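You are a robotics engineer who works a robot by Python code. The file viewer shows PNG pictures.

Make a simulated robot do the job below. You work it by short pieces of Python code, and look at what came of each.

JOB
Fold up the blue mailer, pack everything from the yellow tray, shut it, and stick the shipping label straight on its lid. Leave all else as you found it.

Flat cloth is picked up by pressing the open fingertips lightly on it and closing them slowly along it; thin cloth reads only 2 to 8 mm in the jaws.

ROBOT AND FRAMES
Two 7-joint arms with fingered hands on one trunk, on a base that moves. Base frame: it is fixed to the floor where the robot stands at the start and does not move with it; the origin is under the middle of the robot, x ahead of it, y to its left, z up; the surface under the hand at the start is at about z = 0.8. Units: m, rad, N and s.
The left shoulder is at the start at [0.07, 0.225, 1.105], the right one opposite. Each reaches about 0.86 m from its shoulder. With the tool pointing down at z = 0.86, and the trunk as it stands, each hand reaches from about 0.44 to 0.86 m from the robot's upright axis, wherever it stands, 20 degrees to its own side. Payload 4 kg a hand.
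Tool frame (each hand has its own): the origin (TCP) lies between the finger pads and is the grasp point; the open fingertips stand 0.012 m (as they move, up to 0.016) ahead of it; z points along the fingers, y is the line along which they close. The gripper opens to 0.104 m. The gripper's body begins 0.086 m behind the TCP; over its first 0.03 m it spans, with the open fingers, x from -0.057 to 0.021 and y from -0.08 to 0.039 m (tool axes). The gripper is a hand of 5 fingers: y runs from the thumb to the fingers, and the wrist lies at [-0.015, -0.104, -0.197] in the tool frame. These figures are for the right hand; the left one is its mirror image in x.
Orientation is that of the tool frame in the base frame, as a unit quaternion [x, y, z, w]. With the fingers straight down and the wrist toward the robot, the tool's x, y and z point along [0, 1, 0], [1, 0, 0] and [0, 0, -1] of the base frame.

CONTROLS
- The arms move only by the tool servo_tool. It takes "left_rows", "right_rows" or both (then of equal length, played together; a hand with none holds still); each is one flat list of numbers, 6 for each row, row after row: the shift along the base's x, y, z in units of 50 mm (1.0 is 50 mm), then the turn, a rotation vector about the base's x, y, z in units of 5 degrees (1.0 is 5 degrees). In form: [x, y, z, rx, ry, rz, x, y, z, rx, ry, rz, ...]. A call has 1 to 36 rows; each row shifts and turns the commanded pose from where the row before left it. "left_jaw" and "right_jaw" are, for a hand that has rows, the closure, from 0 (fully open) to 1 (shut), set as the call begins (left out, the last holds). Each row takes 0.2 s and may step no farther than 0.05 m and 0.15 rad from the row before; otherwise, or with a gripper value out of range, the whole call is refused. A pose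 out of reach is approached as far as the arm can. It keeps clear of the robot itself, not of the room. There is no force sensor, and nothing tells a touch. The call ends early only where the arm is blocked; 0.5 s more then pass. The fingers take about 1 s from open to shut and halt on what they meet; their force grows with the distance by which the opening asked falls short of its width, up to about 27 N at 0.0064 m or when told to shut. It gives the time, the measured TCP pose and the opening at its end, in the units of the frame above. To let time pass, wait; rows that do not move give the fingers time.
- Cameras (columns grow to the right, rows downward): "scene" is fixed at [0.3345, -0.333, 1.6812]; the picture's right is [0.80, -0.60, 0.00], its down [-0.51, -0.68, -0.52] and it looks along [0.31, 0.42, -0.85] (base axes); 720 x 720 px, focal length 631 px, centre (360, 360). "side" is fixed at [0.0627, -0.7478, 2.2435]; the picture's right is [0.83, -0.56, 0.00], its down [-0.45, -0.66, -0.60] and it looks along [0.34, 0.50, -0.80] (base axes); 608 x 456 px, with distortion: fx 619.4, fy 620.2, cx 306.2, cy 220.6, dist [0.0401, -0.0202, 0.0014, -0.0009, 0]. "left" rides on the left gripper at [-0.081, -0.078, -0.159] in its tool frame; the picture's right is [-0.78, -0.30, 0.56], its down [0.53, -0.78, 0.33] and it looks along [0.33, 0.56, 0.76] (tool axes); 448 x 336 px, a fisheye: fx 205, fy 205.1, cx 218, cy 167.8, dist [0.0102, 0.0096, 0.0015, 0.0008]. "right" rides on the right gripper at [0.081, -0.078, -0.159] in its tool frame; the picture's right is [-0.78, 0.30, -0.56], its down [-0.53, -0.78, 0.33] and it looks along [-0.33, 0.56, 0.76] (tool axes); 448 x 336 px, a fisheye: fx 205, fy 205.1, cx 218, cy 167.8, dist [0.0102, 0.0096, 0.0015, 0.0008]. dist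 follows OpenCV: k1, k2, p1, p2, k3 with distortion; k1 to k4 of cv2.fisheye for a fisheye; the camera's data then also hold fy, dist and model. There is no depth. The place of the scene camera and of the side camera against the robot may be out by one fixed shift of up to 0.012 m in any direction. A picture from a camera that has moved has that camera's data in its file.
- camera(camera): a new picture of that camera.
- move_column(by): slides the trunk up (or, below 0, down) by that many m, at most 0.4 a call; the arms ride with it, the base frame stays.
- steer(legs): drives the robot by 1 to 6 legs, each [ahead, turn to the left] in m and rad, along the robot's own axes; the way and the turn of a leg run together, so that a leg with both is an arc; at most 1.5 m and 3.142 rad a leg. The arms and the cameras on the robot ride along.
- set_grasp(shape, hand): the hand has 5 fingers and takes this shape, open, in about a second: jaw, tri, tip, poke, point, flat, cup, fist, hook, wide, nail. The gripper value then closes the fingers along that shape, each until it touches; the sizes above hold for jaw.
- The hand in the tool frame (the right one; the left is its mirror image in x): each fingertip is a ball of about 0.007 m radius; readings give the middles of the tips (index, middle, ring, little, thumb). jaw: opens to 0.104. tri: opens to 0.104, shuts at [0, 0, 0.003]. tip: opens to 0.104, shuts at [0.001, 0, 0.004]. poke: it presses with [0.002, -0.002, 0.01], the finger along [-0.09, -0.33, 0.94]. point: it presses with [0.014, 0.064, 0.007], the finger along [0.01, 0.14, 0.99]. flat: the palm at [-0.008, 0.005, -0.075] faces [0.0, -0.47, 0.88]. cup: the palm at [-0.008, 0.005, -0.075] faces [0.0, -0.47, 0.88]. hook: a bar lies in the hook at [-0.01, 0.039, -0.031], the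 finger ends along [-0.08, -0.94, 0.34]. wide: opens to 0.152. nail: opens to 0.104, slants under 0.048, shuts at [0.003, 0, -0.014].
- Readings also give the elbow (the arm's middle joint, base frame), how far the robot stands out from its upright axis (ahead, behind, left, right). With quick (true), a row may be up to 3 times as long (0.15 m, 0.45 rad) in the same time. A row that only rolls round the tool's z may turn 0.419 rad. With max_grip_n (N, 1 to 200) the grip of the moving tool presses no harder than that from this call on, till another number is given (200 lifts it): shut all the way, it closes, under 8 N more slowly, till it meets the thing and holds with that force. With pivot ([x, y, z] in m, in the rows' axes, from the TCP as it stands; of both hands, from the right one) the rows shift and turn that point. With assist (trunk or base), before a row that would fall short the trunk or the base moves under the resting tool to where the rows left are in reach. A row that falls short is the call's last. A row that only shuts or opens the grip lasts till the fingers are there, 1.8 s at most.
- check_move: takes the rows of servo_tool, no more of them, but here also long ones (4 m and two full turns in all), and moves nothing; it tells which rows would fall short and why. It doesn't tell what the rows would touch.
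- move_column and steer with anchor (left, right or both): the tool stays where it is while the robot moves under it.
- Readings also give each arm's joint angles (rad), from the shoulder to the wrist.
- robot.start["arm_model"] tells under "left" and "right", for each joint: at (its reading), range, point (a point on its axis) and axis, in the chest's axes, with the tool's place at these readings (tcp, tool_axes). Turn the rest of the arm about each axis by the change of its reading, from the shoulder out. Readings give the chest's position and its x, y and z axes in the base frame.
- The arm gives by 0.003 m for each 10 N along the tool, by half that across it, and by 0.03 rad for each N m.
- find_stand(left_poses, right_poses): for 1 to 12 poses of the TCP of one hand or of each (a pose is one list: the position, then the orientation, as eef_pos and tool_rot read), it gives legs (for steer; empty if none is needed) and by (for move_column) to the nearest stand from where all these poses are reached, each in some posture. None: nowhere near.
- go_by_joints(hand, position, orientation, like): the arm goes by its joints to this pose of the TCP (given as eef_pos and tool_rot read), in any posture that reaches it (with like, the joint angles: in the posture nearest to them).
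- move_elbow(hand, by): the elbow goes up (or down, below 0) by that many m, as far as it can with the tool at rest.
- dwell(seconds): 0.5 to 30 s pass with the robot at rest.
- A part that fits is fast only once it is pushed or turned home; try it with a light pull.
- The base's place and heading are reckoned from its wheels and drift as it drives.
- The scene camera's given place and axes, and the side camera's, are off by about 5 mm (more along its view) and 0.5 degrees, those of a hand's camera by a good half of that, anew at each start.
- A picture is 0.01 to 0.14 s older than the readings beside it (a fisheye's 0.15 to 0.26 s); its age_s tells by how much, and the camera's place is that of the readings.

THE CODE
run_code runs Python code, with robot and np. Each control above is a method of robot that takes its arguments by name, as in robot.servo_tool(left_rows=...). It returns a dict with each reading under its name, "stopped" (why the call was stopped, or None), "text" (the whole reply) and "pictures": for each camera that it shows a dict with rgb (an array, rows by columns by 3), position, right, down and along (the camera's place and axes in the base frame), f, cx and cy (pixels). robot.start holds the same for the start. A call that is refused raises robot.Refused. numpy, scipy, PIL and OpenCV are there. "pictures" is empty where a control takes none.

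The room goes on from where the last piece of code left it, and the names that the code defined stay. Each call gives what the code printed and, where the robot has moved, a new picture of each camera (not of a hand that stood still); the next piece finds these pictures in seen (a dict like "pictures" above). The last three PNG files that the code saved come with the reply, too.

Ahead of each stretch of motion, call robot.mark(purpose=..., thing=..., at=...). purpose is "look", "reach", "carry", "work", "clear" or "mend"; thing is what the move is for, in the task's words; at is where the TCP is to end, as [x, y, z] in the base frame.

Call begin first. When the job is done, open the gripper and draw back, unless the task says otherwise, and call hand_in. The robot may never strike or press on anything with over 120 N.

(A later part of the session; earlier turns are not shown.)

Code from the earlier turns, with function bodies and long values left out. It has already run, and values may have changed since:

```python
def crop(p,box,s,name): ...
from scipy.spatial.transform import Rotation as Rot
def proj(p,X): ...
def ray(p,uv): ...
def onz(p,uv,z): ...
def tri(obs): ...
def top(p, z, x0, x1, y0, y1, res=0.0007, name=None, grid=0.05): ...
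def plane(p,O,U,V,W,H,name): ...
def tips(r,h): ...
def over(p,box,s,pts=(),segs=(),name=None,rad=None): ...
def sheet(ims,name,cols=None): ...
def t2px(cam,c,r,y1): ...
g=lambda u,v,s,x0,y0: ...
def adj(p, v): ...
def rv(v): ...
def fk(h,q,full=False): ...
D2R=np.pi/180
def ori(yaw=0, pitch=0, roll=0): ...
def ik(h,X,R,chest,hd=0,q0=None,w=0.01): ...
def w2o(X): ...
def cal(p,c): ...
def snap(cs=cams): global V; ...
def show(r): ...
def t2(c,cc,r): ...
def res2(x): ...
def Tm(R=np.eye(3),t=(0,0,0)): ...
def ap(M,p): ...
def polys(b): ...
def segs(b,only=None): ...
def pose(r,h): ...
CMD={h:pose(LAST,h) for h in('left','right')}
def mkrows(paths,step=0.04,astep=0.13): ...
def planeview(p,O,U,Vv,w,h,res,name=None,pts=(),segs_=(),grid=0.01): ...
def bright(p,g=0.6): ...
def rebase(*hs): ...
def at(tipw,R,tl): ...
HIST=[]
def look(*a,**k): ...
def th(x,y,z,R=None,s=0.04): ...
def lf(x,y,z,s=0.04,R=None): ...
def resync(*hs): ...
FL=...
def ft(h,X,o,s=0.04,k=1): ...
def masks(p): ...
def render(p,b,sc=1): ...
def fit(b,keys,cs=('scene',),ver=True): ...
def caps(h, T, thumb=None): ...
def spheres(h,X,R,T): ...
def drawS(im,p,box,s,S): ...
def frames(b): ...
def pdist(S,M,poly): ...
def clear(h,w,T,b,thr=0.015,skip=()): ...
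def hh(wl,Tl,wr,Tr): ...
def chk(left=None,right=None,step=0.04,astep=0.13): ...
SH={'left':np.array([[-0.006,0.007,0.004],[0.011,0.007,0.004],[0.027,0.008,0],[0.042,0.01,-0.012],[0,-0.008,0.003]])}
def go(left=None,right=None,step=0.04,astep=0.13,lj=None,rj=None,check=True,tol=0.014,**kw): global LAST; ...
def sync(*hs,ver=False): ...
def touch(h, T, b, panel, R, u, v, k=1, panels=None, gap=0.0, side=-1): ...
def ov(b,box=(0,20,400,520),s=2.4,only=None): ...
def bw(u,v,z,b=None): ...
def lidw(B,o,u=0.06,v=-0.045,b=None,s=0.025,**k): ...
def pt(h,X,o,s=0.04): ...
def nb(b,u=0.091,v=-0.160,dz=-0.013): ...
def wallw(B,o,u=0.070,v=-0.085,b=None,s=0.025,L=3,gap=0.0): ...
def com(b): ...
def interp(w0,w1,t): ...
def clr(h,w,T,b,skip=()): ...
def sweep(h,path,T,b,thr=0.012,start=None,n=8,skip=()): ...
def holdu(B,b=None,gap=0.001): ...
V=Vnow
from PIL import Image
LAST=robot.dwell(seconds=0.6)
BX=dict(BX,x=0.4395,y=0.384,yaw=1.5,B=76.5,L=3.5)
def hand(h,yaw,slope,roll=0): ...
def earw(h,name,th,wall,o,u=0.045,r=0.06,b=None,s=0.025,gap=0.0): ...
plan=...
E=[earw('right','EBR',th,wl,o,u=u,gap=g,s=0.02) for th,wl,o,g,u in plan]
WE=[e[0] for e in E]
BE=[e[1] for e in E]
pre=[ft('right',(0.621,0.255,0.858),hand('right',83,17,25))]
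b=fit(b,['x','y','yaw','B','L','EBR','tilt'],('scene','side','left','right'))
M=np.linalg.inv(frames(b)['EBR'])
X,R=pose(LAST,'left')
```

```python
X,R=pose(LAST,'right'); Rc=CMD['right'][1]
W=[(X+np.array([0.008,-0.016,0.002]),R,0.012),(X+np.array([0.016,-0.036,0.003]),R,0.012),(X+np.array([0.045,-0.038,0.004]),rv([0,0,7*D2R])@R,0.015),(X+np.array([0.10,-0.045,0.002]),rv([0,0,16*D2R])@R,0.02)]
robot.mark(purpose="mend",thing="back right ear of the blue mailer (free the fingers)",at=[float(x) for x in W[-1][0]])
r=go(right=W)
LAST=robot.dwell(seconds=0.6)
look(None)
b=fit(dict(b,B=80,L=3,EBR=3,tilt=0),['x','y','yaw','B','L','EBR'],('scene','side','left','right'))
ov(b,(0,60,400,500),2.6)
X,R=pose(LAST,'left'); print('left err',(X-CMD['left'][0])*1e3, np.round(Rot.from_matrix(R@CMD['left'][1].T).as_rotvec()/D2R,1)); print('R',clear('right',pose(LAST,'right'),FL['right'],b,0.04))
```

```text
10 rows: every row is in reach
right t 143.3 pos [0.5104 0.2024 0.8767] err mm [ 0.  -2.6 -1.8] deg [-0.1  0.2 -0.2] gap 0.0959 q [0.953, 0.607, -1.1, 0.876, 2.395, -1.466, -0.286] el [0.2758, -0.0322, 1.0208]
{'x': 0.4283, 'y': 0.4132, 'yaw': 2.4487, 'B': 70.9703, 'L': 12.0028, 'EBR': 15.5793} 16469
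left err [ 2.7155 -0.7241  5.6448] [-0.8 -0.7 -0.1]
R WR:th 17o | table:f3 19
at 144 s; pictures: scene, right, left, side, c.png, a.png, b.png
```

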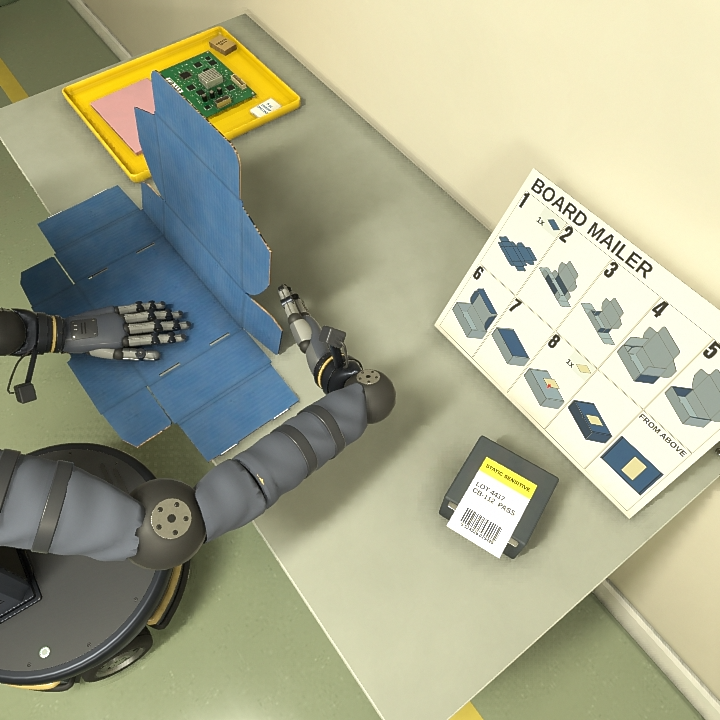

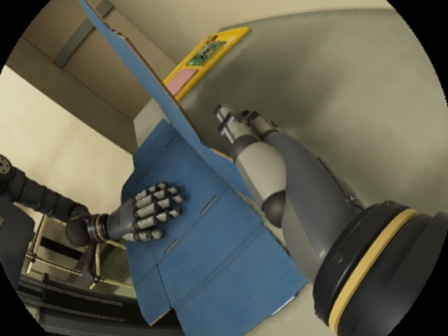

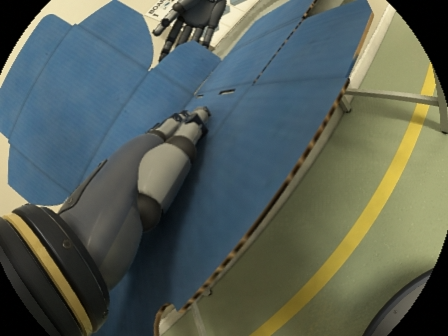

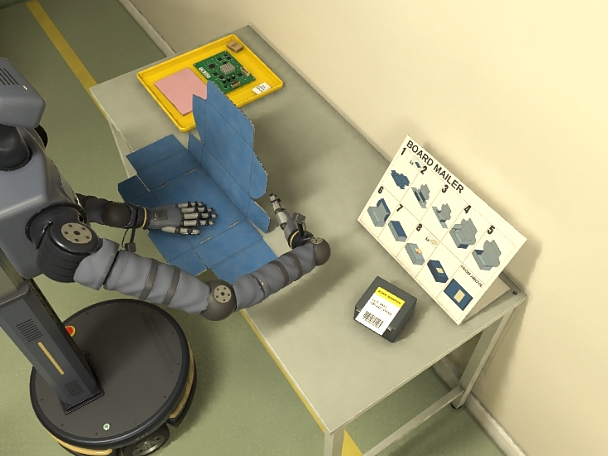

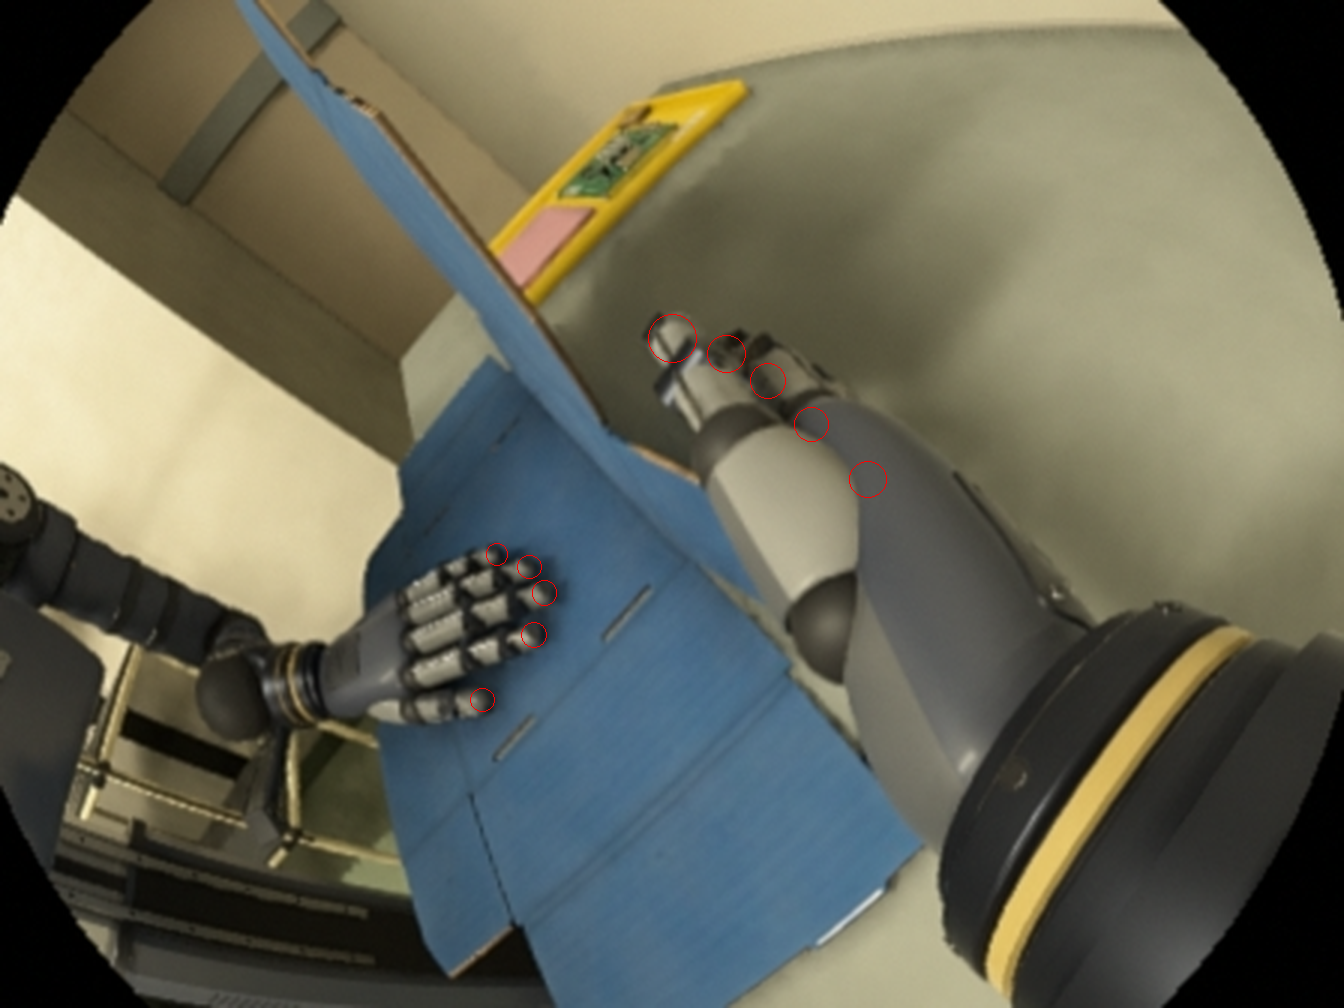

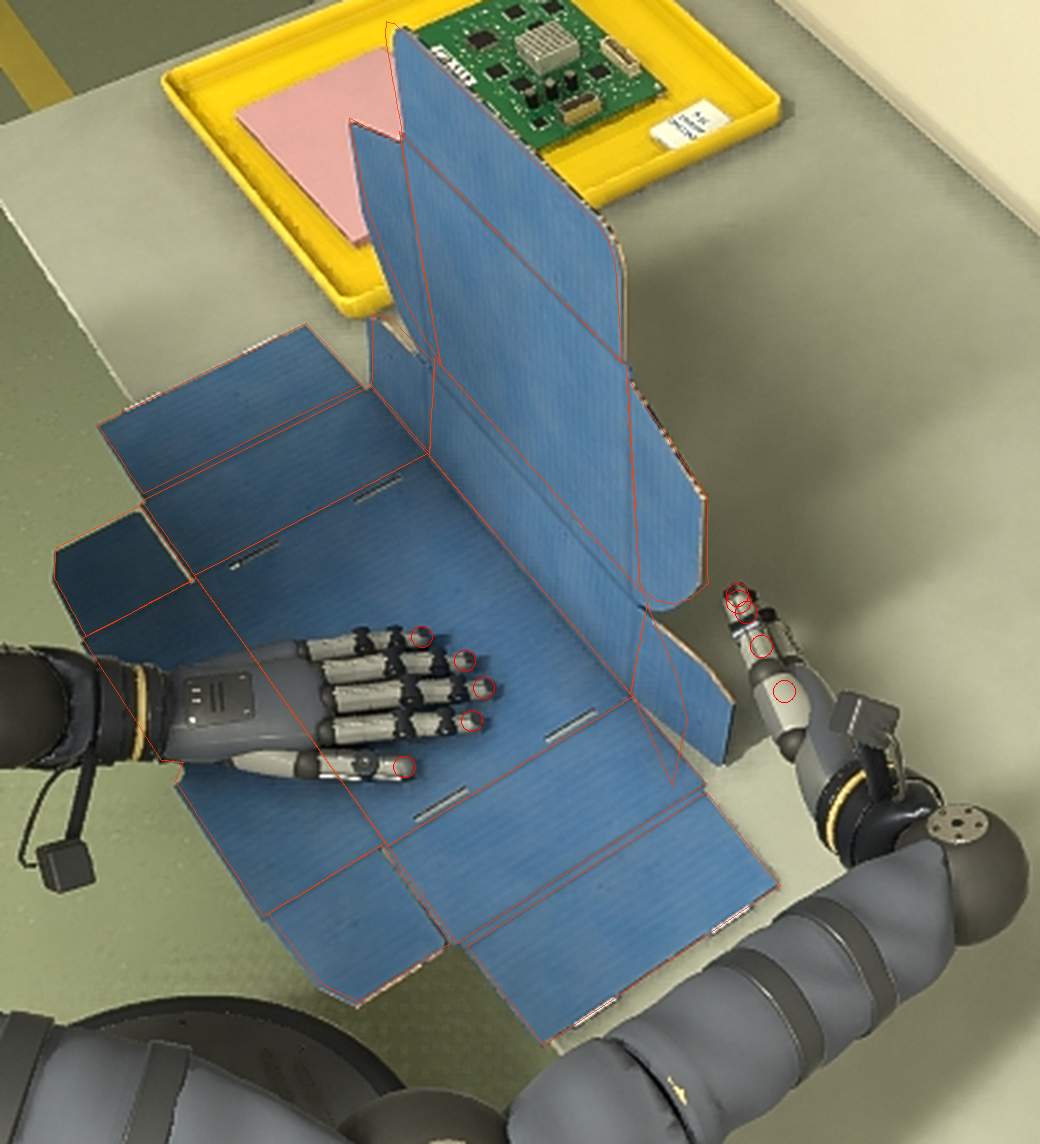

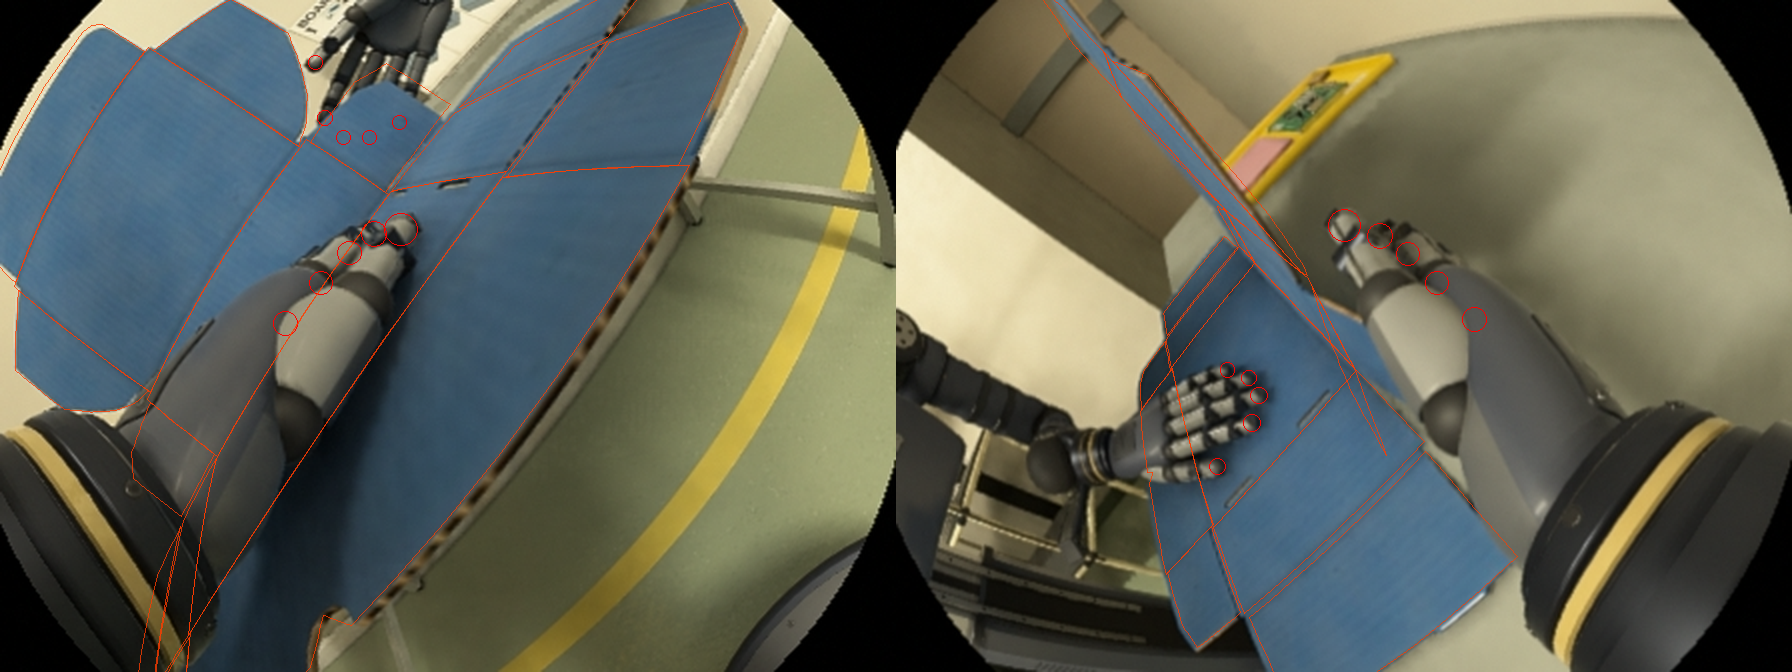

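```python
b=fit(dict(b,B=77,L=3,EBR=-18),['x','y','yaw','B','L','EBR','SR'],('scene','side','left','right'))
ov(b,(160,270,330,470),5.5)
crop_=V['scene']['rgb'][270:470,160:330]; Image.fromarray(crop_).resize((935,1100),Image.BICUBIC).save('c.png')
```

```text
{'x': 0.4287, 'y': 0.4108, 'yaw': 2.233, 'B': 76.7779, 'L': 3.7502, 'EBR': -8.4339, 'SR': 1.5523} 13969
at 144 s; pictures: a.png, b.png, c.png
```

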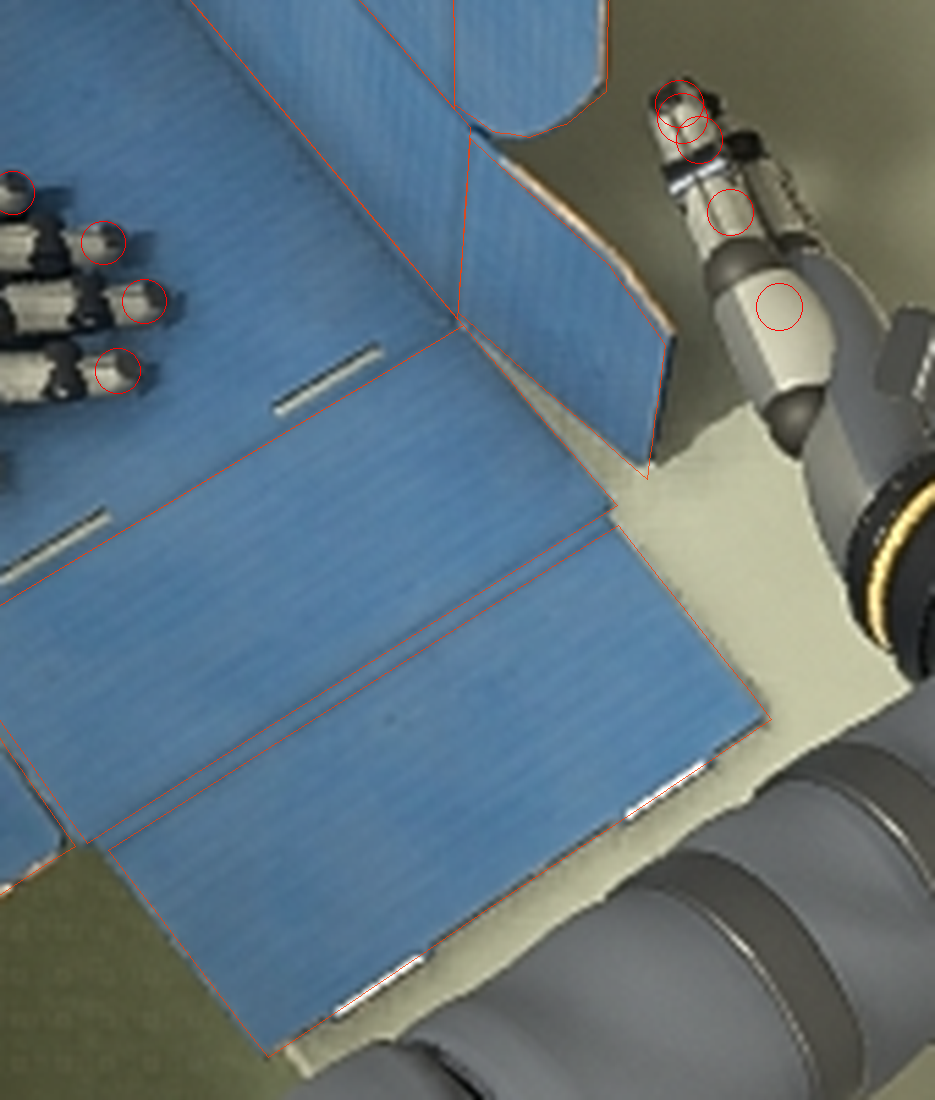

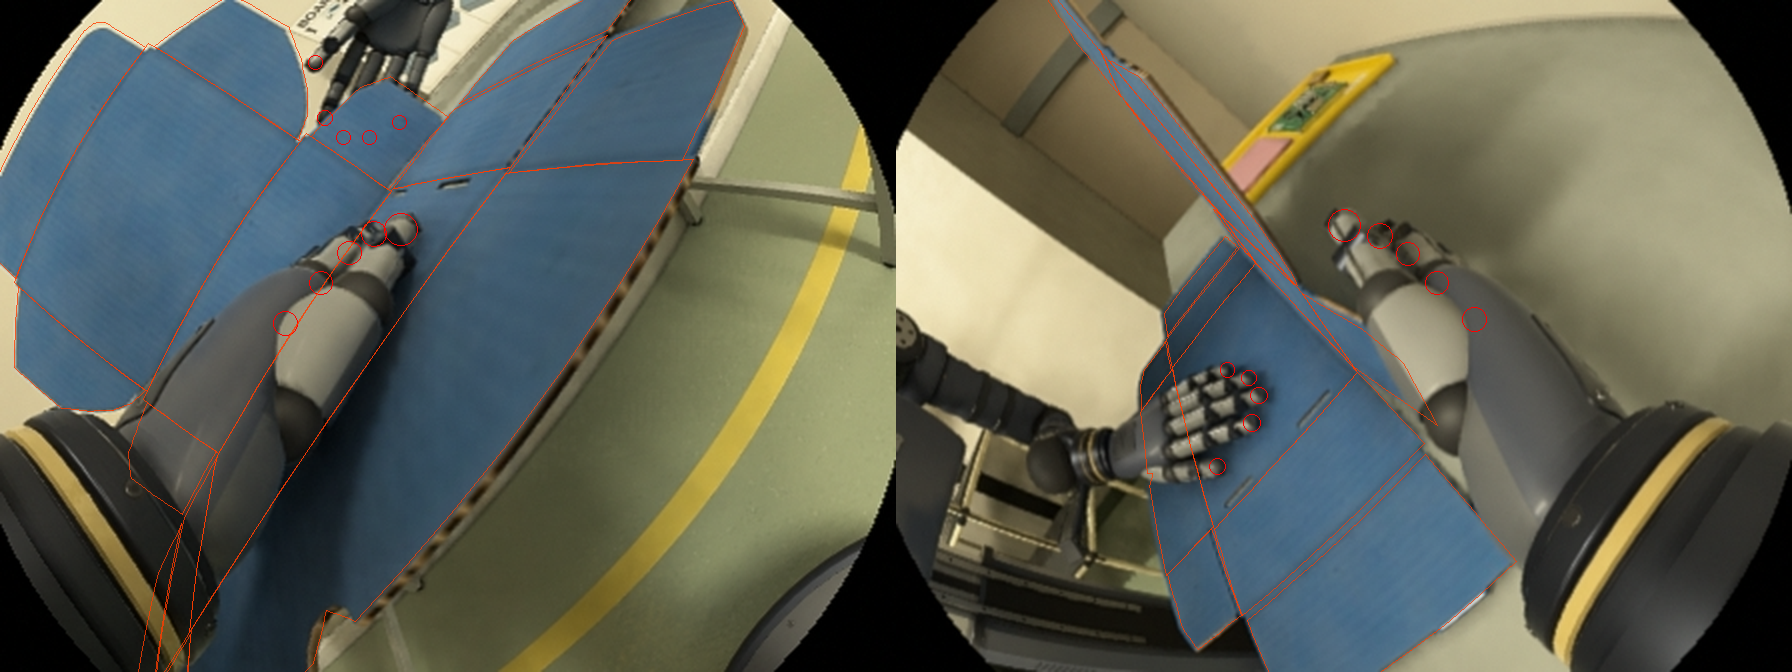

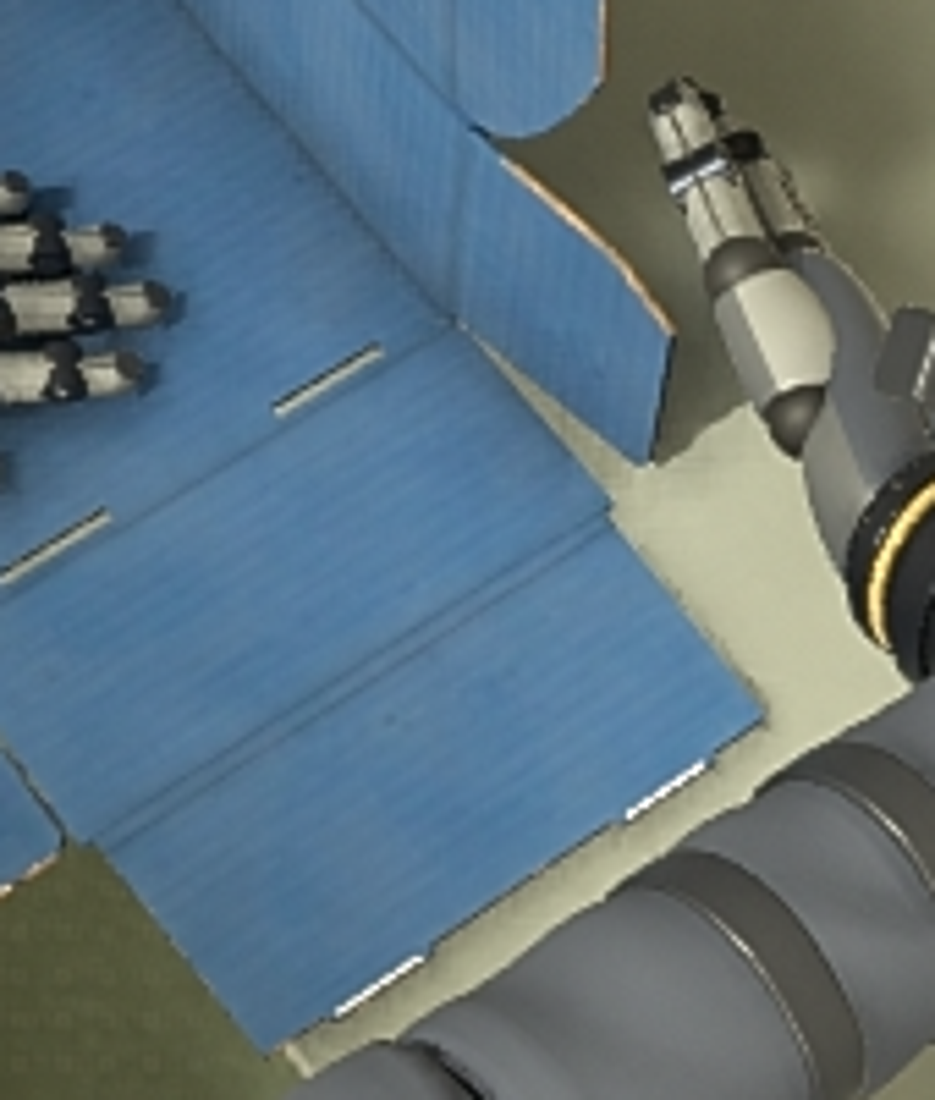

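```python
BX=dict(b)
print([(i,h[0]['time_s']) for i,h in enumerate(HIST)][-14:])
ims=[]
for i,box in ((-4,(205,380,325,480)),(-1,(192,368,312,468))):
    VV=HIST[i][1]; print(HIST[i][0]['time_s'])
    ims.append(Image.fromarray(VV['scene']['rgb']).crop(box).resize((720,600),Image.BICUBIC))
S=Image.new('RGB',(1440,600)); S.paste(ims[0],(0,0)); S.paste(ims[1],(720,0)); S.save('a.png')
Image.fromarray(V['right']['rgb']).crop((180,170,340,336)).resize((960,996),Image.BICUBIC).save('b.png')
Image.fromarray(V['left']['rgb']).crop((170,0,380,130)).resize((1260,780),Image.BICUBIC).save('c.png')
```

```text
[(26, 96.9), (27, 98.6), (28, 101.7), (29, 107.8), (30, 110.2), (31, 112.7), (32, 114.6), (33, 116.2), (34, 117.7), (35, 118.9), (36, 133.0), (37, 134.9), (38, 140.6), (39, 143.9)]
133.0
143.9
at 144 s; pictures: a.png, b.png, c.png
```

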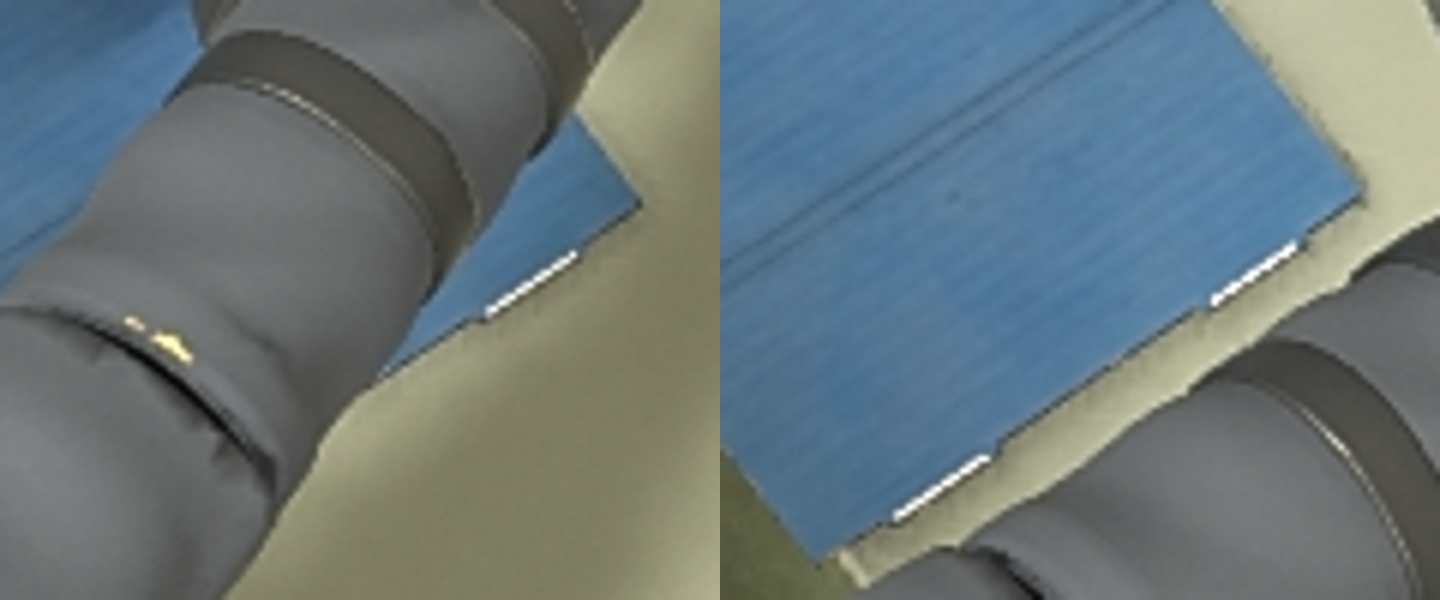

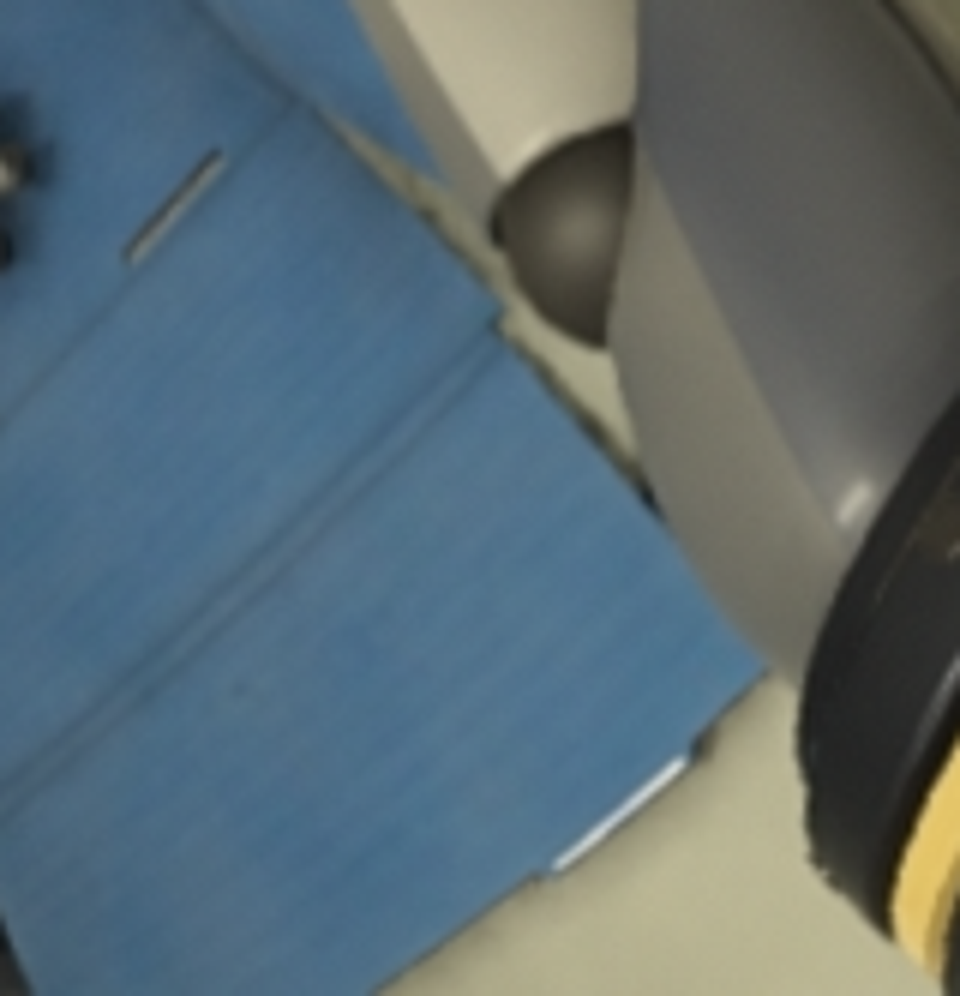

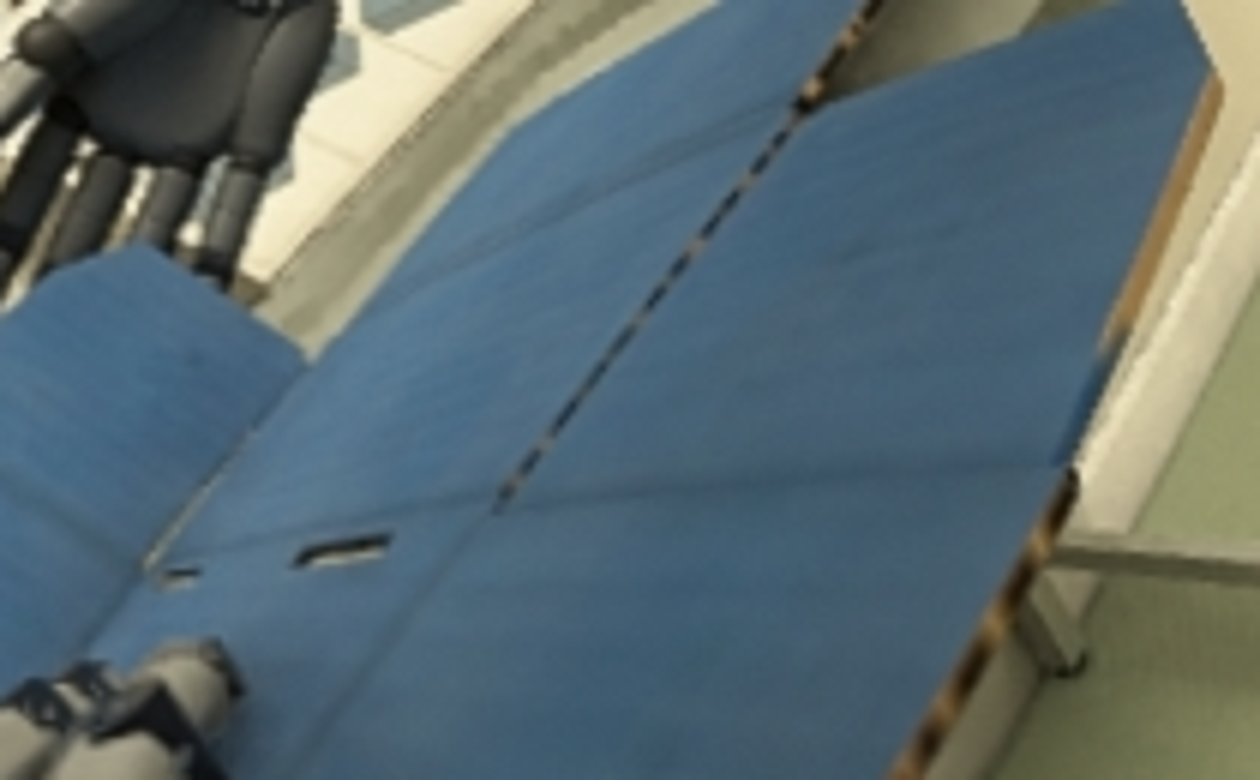

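```python
BX=dict(BX,x=0.4287,y=0.412,yaw=2.3,B=77,L=3.7,EBR=-8,SR=0)
def earw(h,name,th,wall,o,u=0.02,r=0.07,k=1,b=None,s=0.02,gap=0.0):
    b=dict(b or BX); b[name]=th; b[name[1]]=wall; sg=-1 if name[2]=='R' else 1
    return touch(h,FL[h],b,name,hand(h,o[0]+b['yaw'],*o[1:]),u*(1 if name[1]=='B' else -1),sg*r,k=k,gap=gap)+(s,),b
plan=[(-8,77,(80,15,0),0.010,0.019,0.070,0),(12,83,(80,15,0),0,0.015,0.070,0),(35,84,(78,15,0),0,0.014,0.071,0),(60,82,(74,15,0),0,0.016,0.074,0),(85,78,(70,15,0),0,0.02,0.058,1),(110,75,(66,15,0),0,0.022,0.064,1),(135,73,(62,15,0),0,0.023,0.068,1)]
E=[earw('right','EBR',th,wl,o,u=u,gap=g,r=rr,k=k) for th,wl,o,g,u,rr,k in plan]
WE=[e[0] for e in E]; BE=[e[1] for e in E]; WE[0]=WE[0][:2]+(0.04,)
pre=[ft('right',(0.592,0.212,0.842),hand('right',78,16,35))]
sweep('right',pre+WE,FL['right'],[BX,BX]+BE,0.012)
for w,bb in zip(WE,BE):
    M=np.linalg.inv(frames(bb)['EBR']); print(np.round(w[0]+w[1]@FL['right'][1],3),np.round([ap(M,w[0]+w[1]@t) for t in FL['right'][[0,1,2,4]]],3).tolist())
chk(right=pre+WE)
RH=ori(-68,0)
WL1=[(CMD['left'][0]+[0,0,0.025],CMD['left'][1]),(np.array([0.425,0.43,0.868]),ori(-58,4))]
HP=bw(0.027,0.008,0.808)
WL2=[(bw(0.024,0.012,0.835),RH,0.009),(HP,RH,0.009)]
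sweep('left',WL1,FL['left'],BX,0.02); print(SH['left'])
JO={'right':np.array([[0.006,0.059,0.003],[-0.011,0.059,0.004],[-0.028,0.06,0],[-0.043,0.057,-0.019],[0,-0.06,0.002]])}; JO['left']=JO['right']*[-1,1,1]
print(clear('left',WL1[-1],JO['left'],BX,0.03),'||',clear('left',WL2[0],JO['left'],BX,0.03),'||',clear('left',WL2[1],SH['left'],dict(BX,B=88,F=135,EBR=135),0.03))
print(hh(WL2[1],SH['left'],WE[-1],FL['right']))
chk(left=WL1+WL2)
```

```text
r 0 [0.524 0.138 0.81 ] EBR:f0 11o@1.0
r 1 [0.588 0.142 0.751] EBR:th 8i@0.8 | table:f1 -3@1.0
r 2 [0.522 0.132 0.761] EBR:f0 -1o@1.0 | SR:f0 6i@0.9 | IR:th 8i@0.4 | table:f1 -2@0.1
r 3 [0.492 0.138 0.763] EBR:f0 -1o@0.6 | SR:f1 5i@0.6 | table:f1 7@0.1
r 4 [0.46  0.156 0.77 ] EBR:f0 -1o@0.6 | SR:f1 6i@0.1 | table:f1 9@0.1
r 5 [0.435 0.184 0.781] EBR:f0 -2o@0.5
r 6 [0.424 0.216 0.787] EBR:f1 -1o@0.6
r 7 [0.428 0.247 0.787] EBR:f1 -1o@0.6
[0.611 0.231 0.803] [[0.019, -0.07, -0.049], [0.021, -0.068, -0.074], [0.028, -0.082, -0.091], [0.019, -0.103, -0.007]]
[0.545 0.221 0.813] [[0.015, -0.07, -0.008], [0.015, -0.059, -0.03], [0.019, -0.066, -0.052], [0.019, -0.116, 0.02]]
[0.517 0.226 0.815] [[0.014, -0.071, -0.008], [0.013, -0.053, -0.025], [0.017, -0.052, -0.048], [0.019, -0.123, 0.001]]
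[0.492 0.242 0.822] [[0.016, -0.074, -0.008], [0.016, -0.051, -0.018], [0.021, -0.042, -0.038], [0.019, -0.126, -0.018]]
[0.473 0.268 0.832] [[0.018, -0.083, -0.008], [0.02, -0.058, -0.009], [0.026, -0.042, -0.025], [0.018, -0.128, -0.036]]
[0.468 0.296 0.839] [[0.019, -0.087, -0.016], [0.022, -0.064, -0.008], [0.028, -0.044, -0.018], [0.016, -0.119, -0.059]]
[0.477 0.325 0.839] [[0.019, -0.087, -0.024], [0.023, -0.068, -0.008], [0.029, -0.046, -0.01], [0.014, -0.101, -0.075]]
26 rows: every row is in reach
l 0 [0.359 0.371 0.771] floor:f0 -6i@0.1 | F:th 1i@0.1 | table:f0 -3@0.1
l 1 [0.425 0.43  0.868] 
[[-0.006  0.007  0.004]
 [ 0.011  0.007  0.004]
 [ 0.027  0.008  0.   ]
 [ 0.042  0.01  -0.012]
 [ 0.    -0.008  0.003]]
 || floor:f1 21i | B:f3 9i | L:f3 17i | table:f1 24 || floor:th -6i | B:palm 1i | L:palm 1i | table:th -3
f1-f1 48
16 rows: every row is in reach
at 144 s; pictures: scene, side
```

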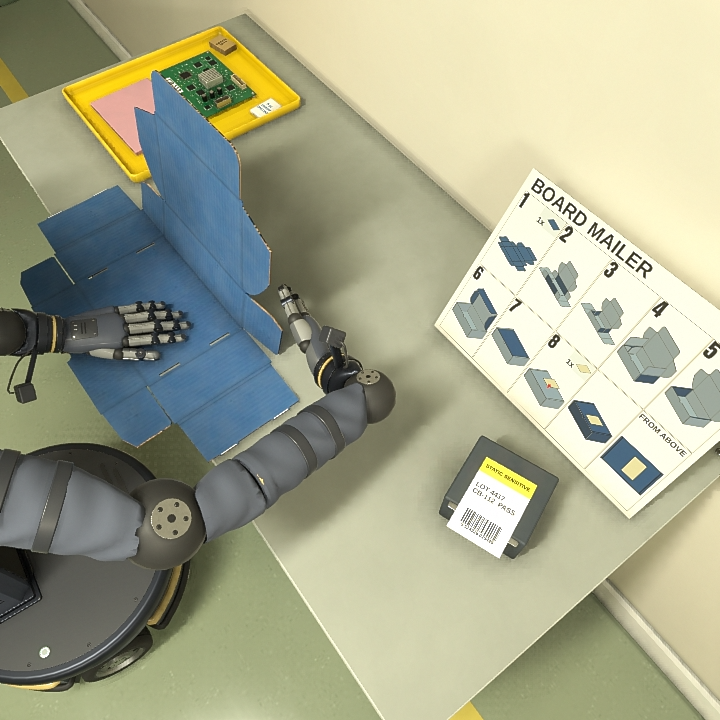

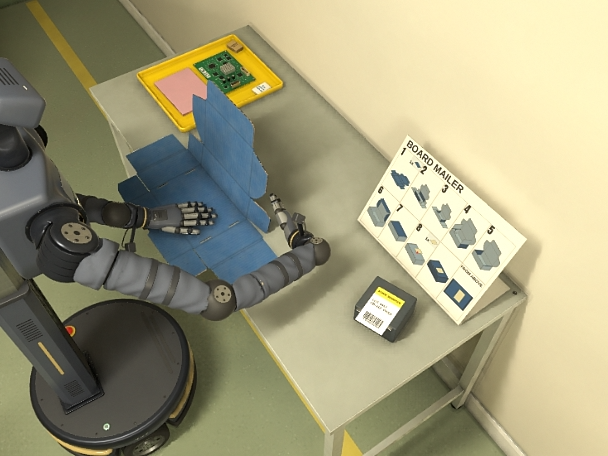

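```python
WE[0]=(WE[1][0]+np.array([0.041,-0.001,0.0015]),WE[1][1],0.03)
pre=[ft('right',(0.590,0.213,0.842),hand('right',78,16,38))]
sweep('right',pre+WE[:2],FL['right'],[BX,BX,BX,BE[1]],0.02)
HP=bw(0.023,0.008,0.8075)
WL2=[(bw(0.020,0.012,0.835),RH,0.009),(HP,RH,0.009)]
robot.mark(purpose="reach",thing="floor and back right ear of the blue mailer",at=[float(x) for x in HP])
r=go(left=WL1,right=pre+WE[:1])
LAST=robot.set_grasp(shape='jaw',hand='left')
r=go(left=WL2,lj=1.0)
print(np.round(tips(LAST,'left'),4))
look(None)
b=fit(BX,['x','y','yaw','B','L','EBR'],('scene','side','left','right'))
ov(b,(0,150,360,480),2.8)
```

```text
r 0 [0.519 0.14  0.813] EBR:f0 10o@1.0 | table:f3 18@1.0
r 1 [0.563 0.131 0.763] EBR:f0 7o@0.9 | IR:th 16i@1.0 | table:f1 8@1.0
r 2 [0.522 0.132 0.761] EBR:f0 -1o@1.0 | SR:f0 7i@1.0 | IR:th 14i@1.0 | table:f1 7@1.0
12 rows: every row is in reach
left t 146.9 pos [0.4283 0.429  0.8714] err mm [ 3.3 -1.   3.4] deg [-0.1  0.1 -0.1] gap 0.0001 q [0.456, 0.597, -0.66, 2.176, 0.845, -1.326, 0.007] el [0.2202, 0.7692, 0.9326]
right t 146.9 pos [0.5652 0.13   0.7623] err mm [ 1.9 -0.5 -0.7] deg [-0.  -0.1  0.2] gap 0.0959 q [0.871, 0.621, -0.979, 0.829, 2.112, -1.265, -1.705] el [0.2606, -0.0344, 1.0048]
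9 rows: every row is in reach
left t 151.0 pos [0.4539 0.4187 0.8159] err mm [ 2.5 -2.2  8.4] deg [-0.6 -0.5  0.3] gap 0.0421 q [0.513, 0.543, -0.75, 1.922, 0.941, -1.248, -0.271] el [0.2346, 0.7521, 0.9299]
[[0.4574 0.3937 0.8119]
 [0.4741 0.3983 0.8125]
 [0.488  0.4049 0.8167]
 [0.5154 0.3822 0.8353]
 [0.4406 0.4489 0.8125]]
{'x': 0.4286, 'y': 0.4156, 'yaw': 2.3325, 'B': 76.9473, 'L': 3.4303, 'EBR': -10.1933} 13758
at 151 s; pictures: scene, right, left, side, c.png, a.png, b.png
```

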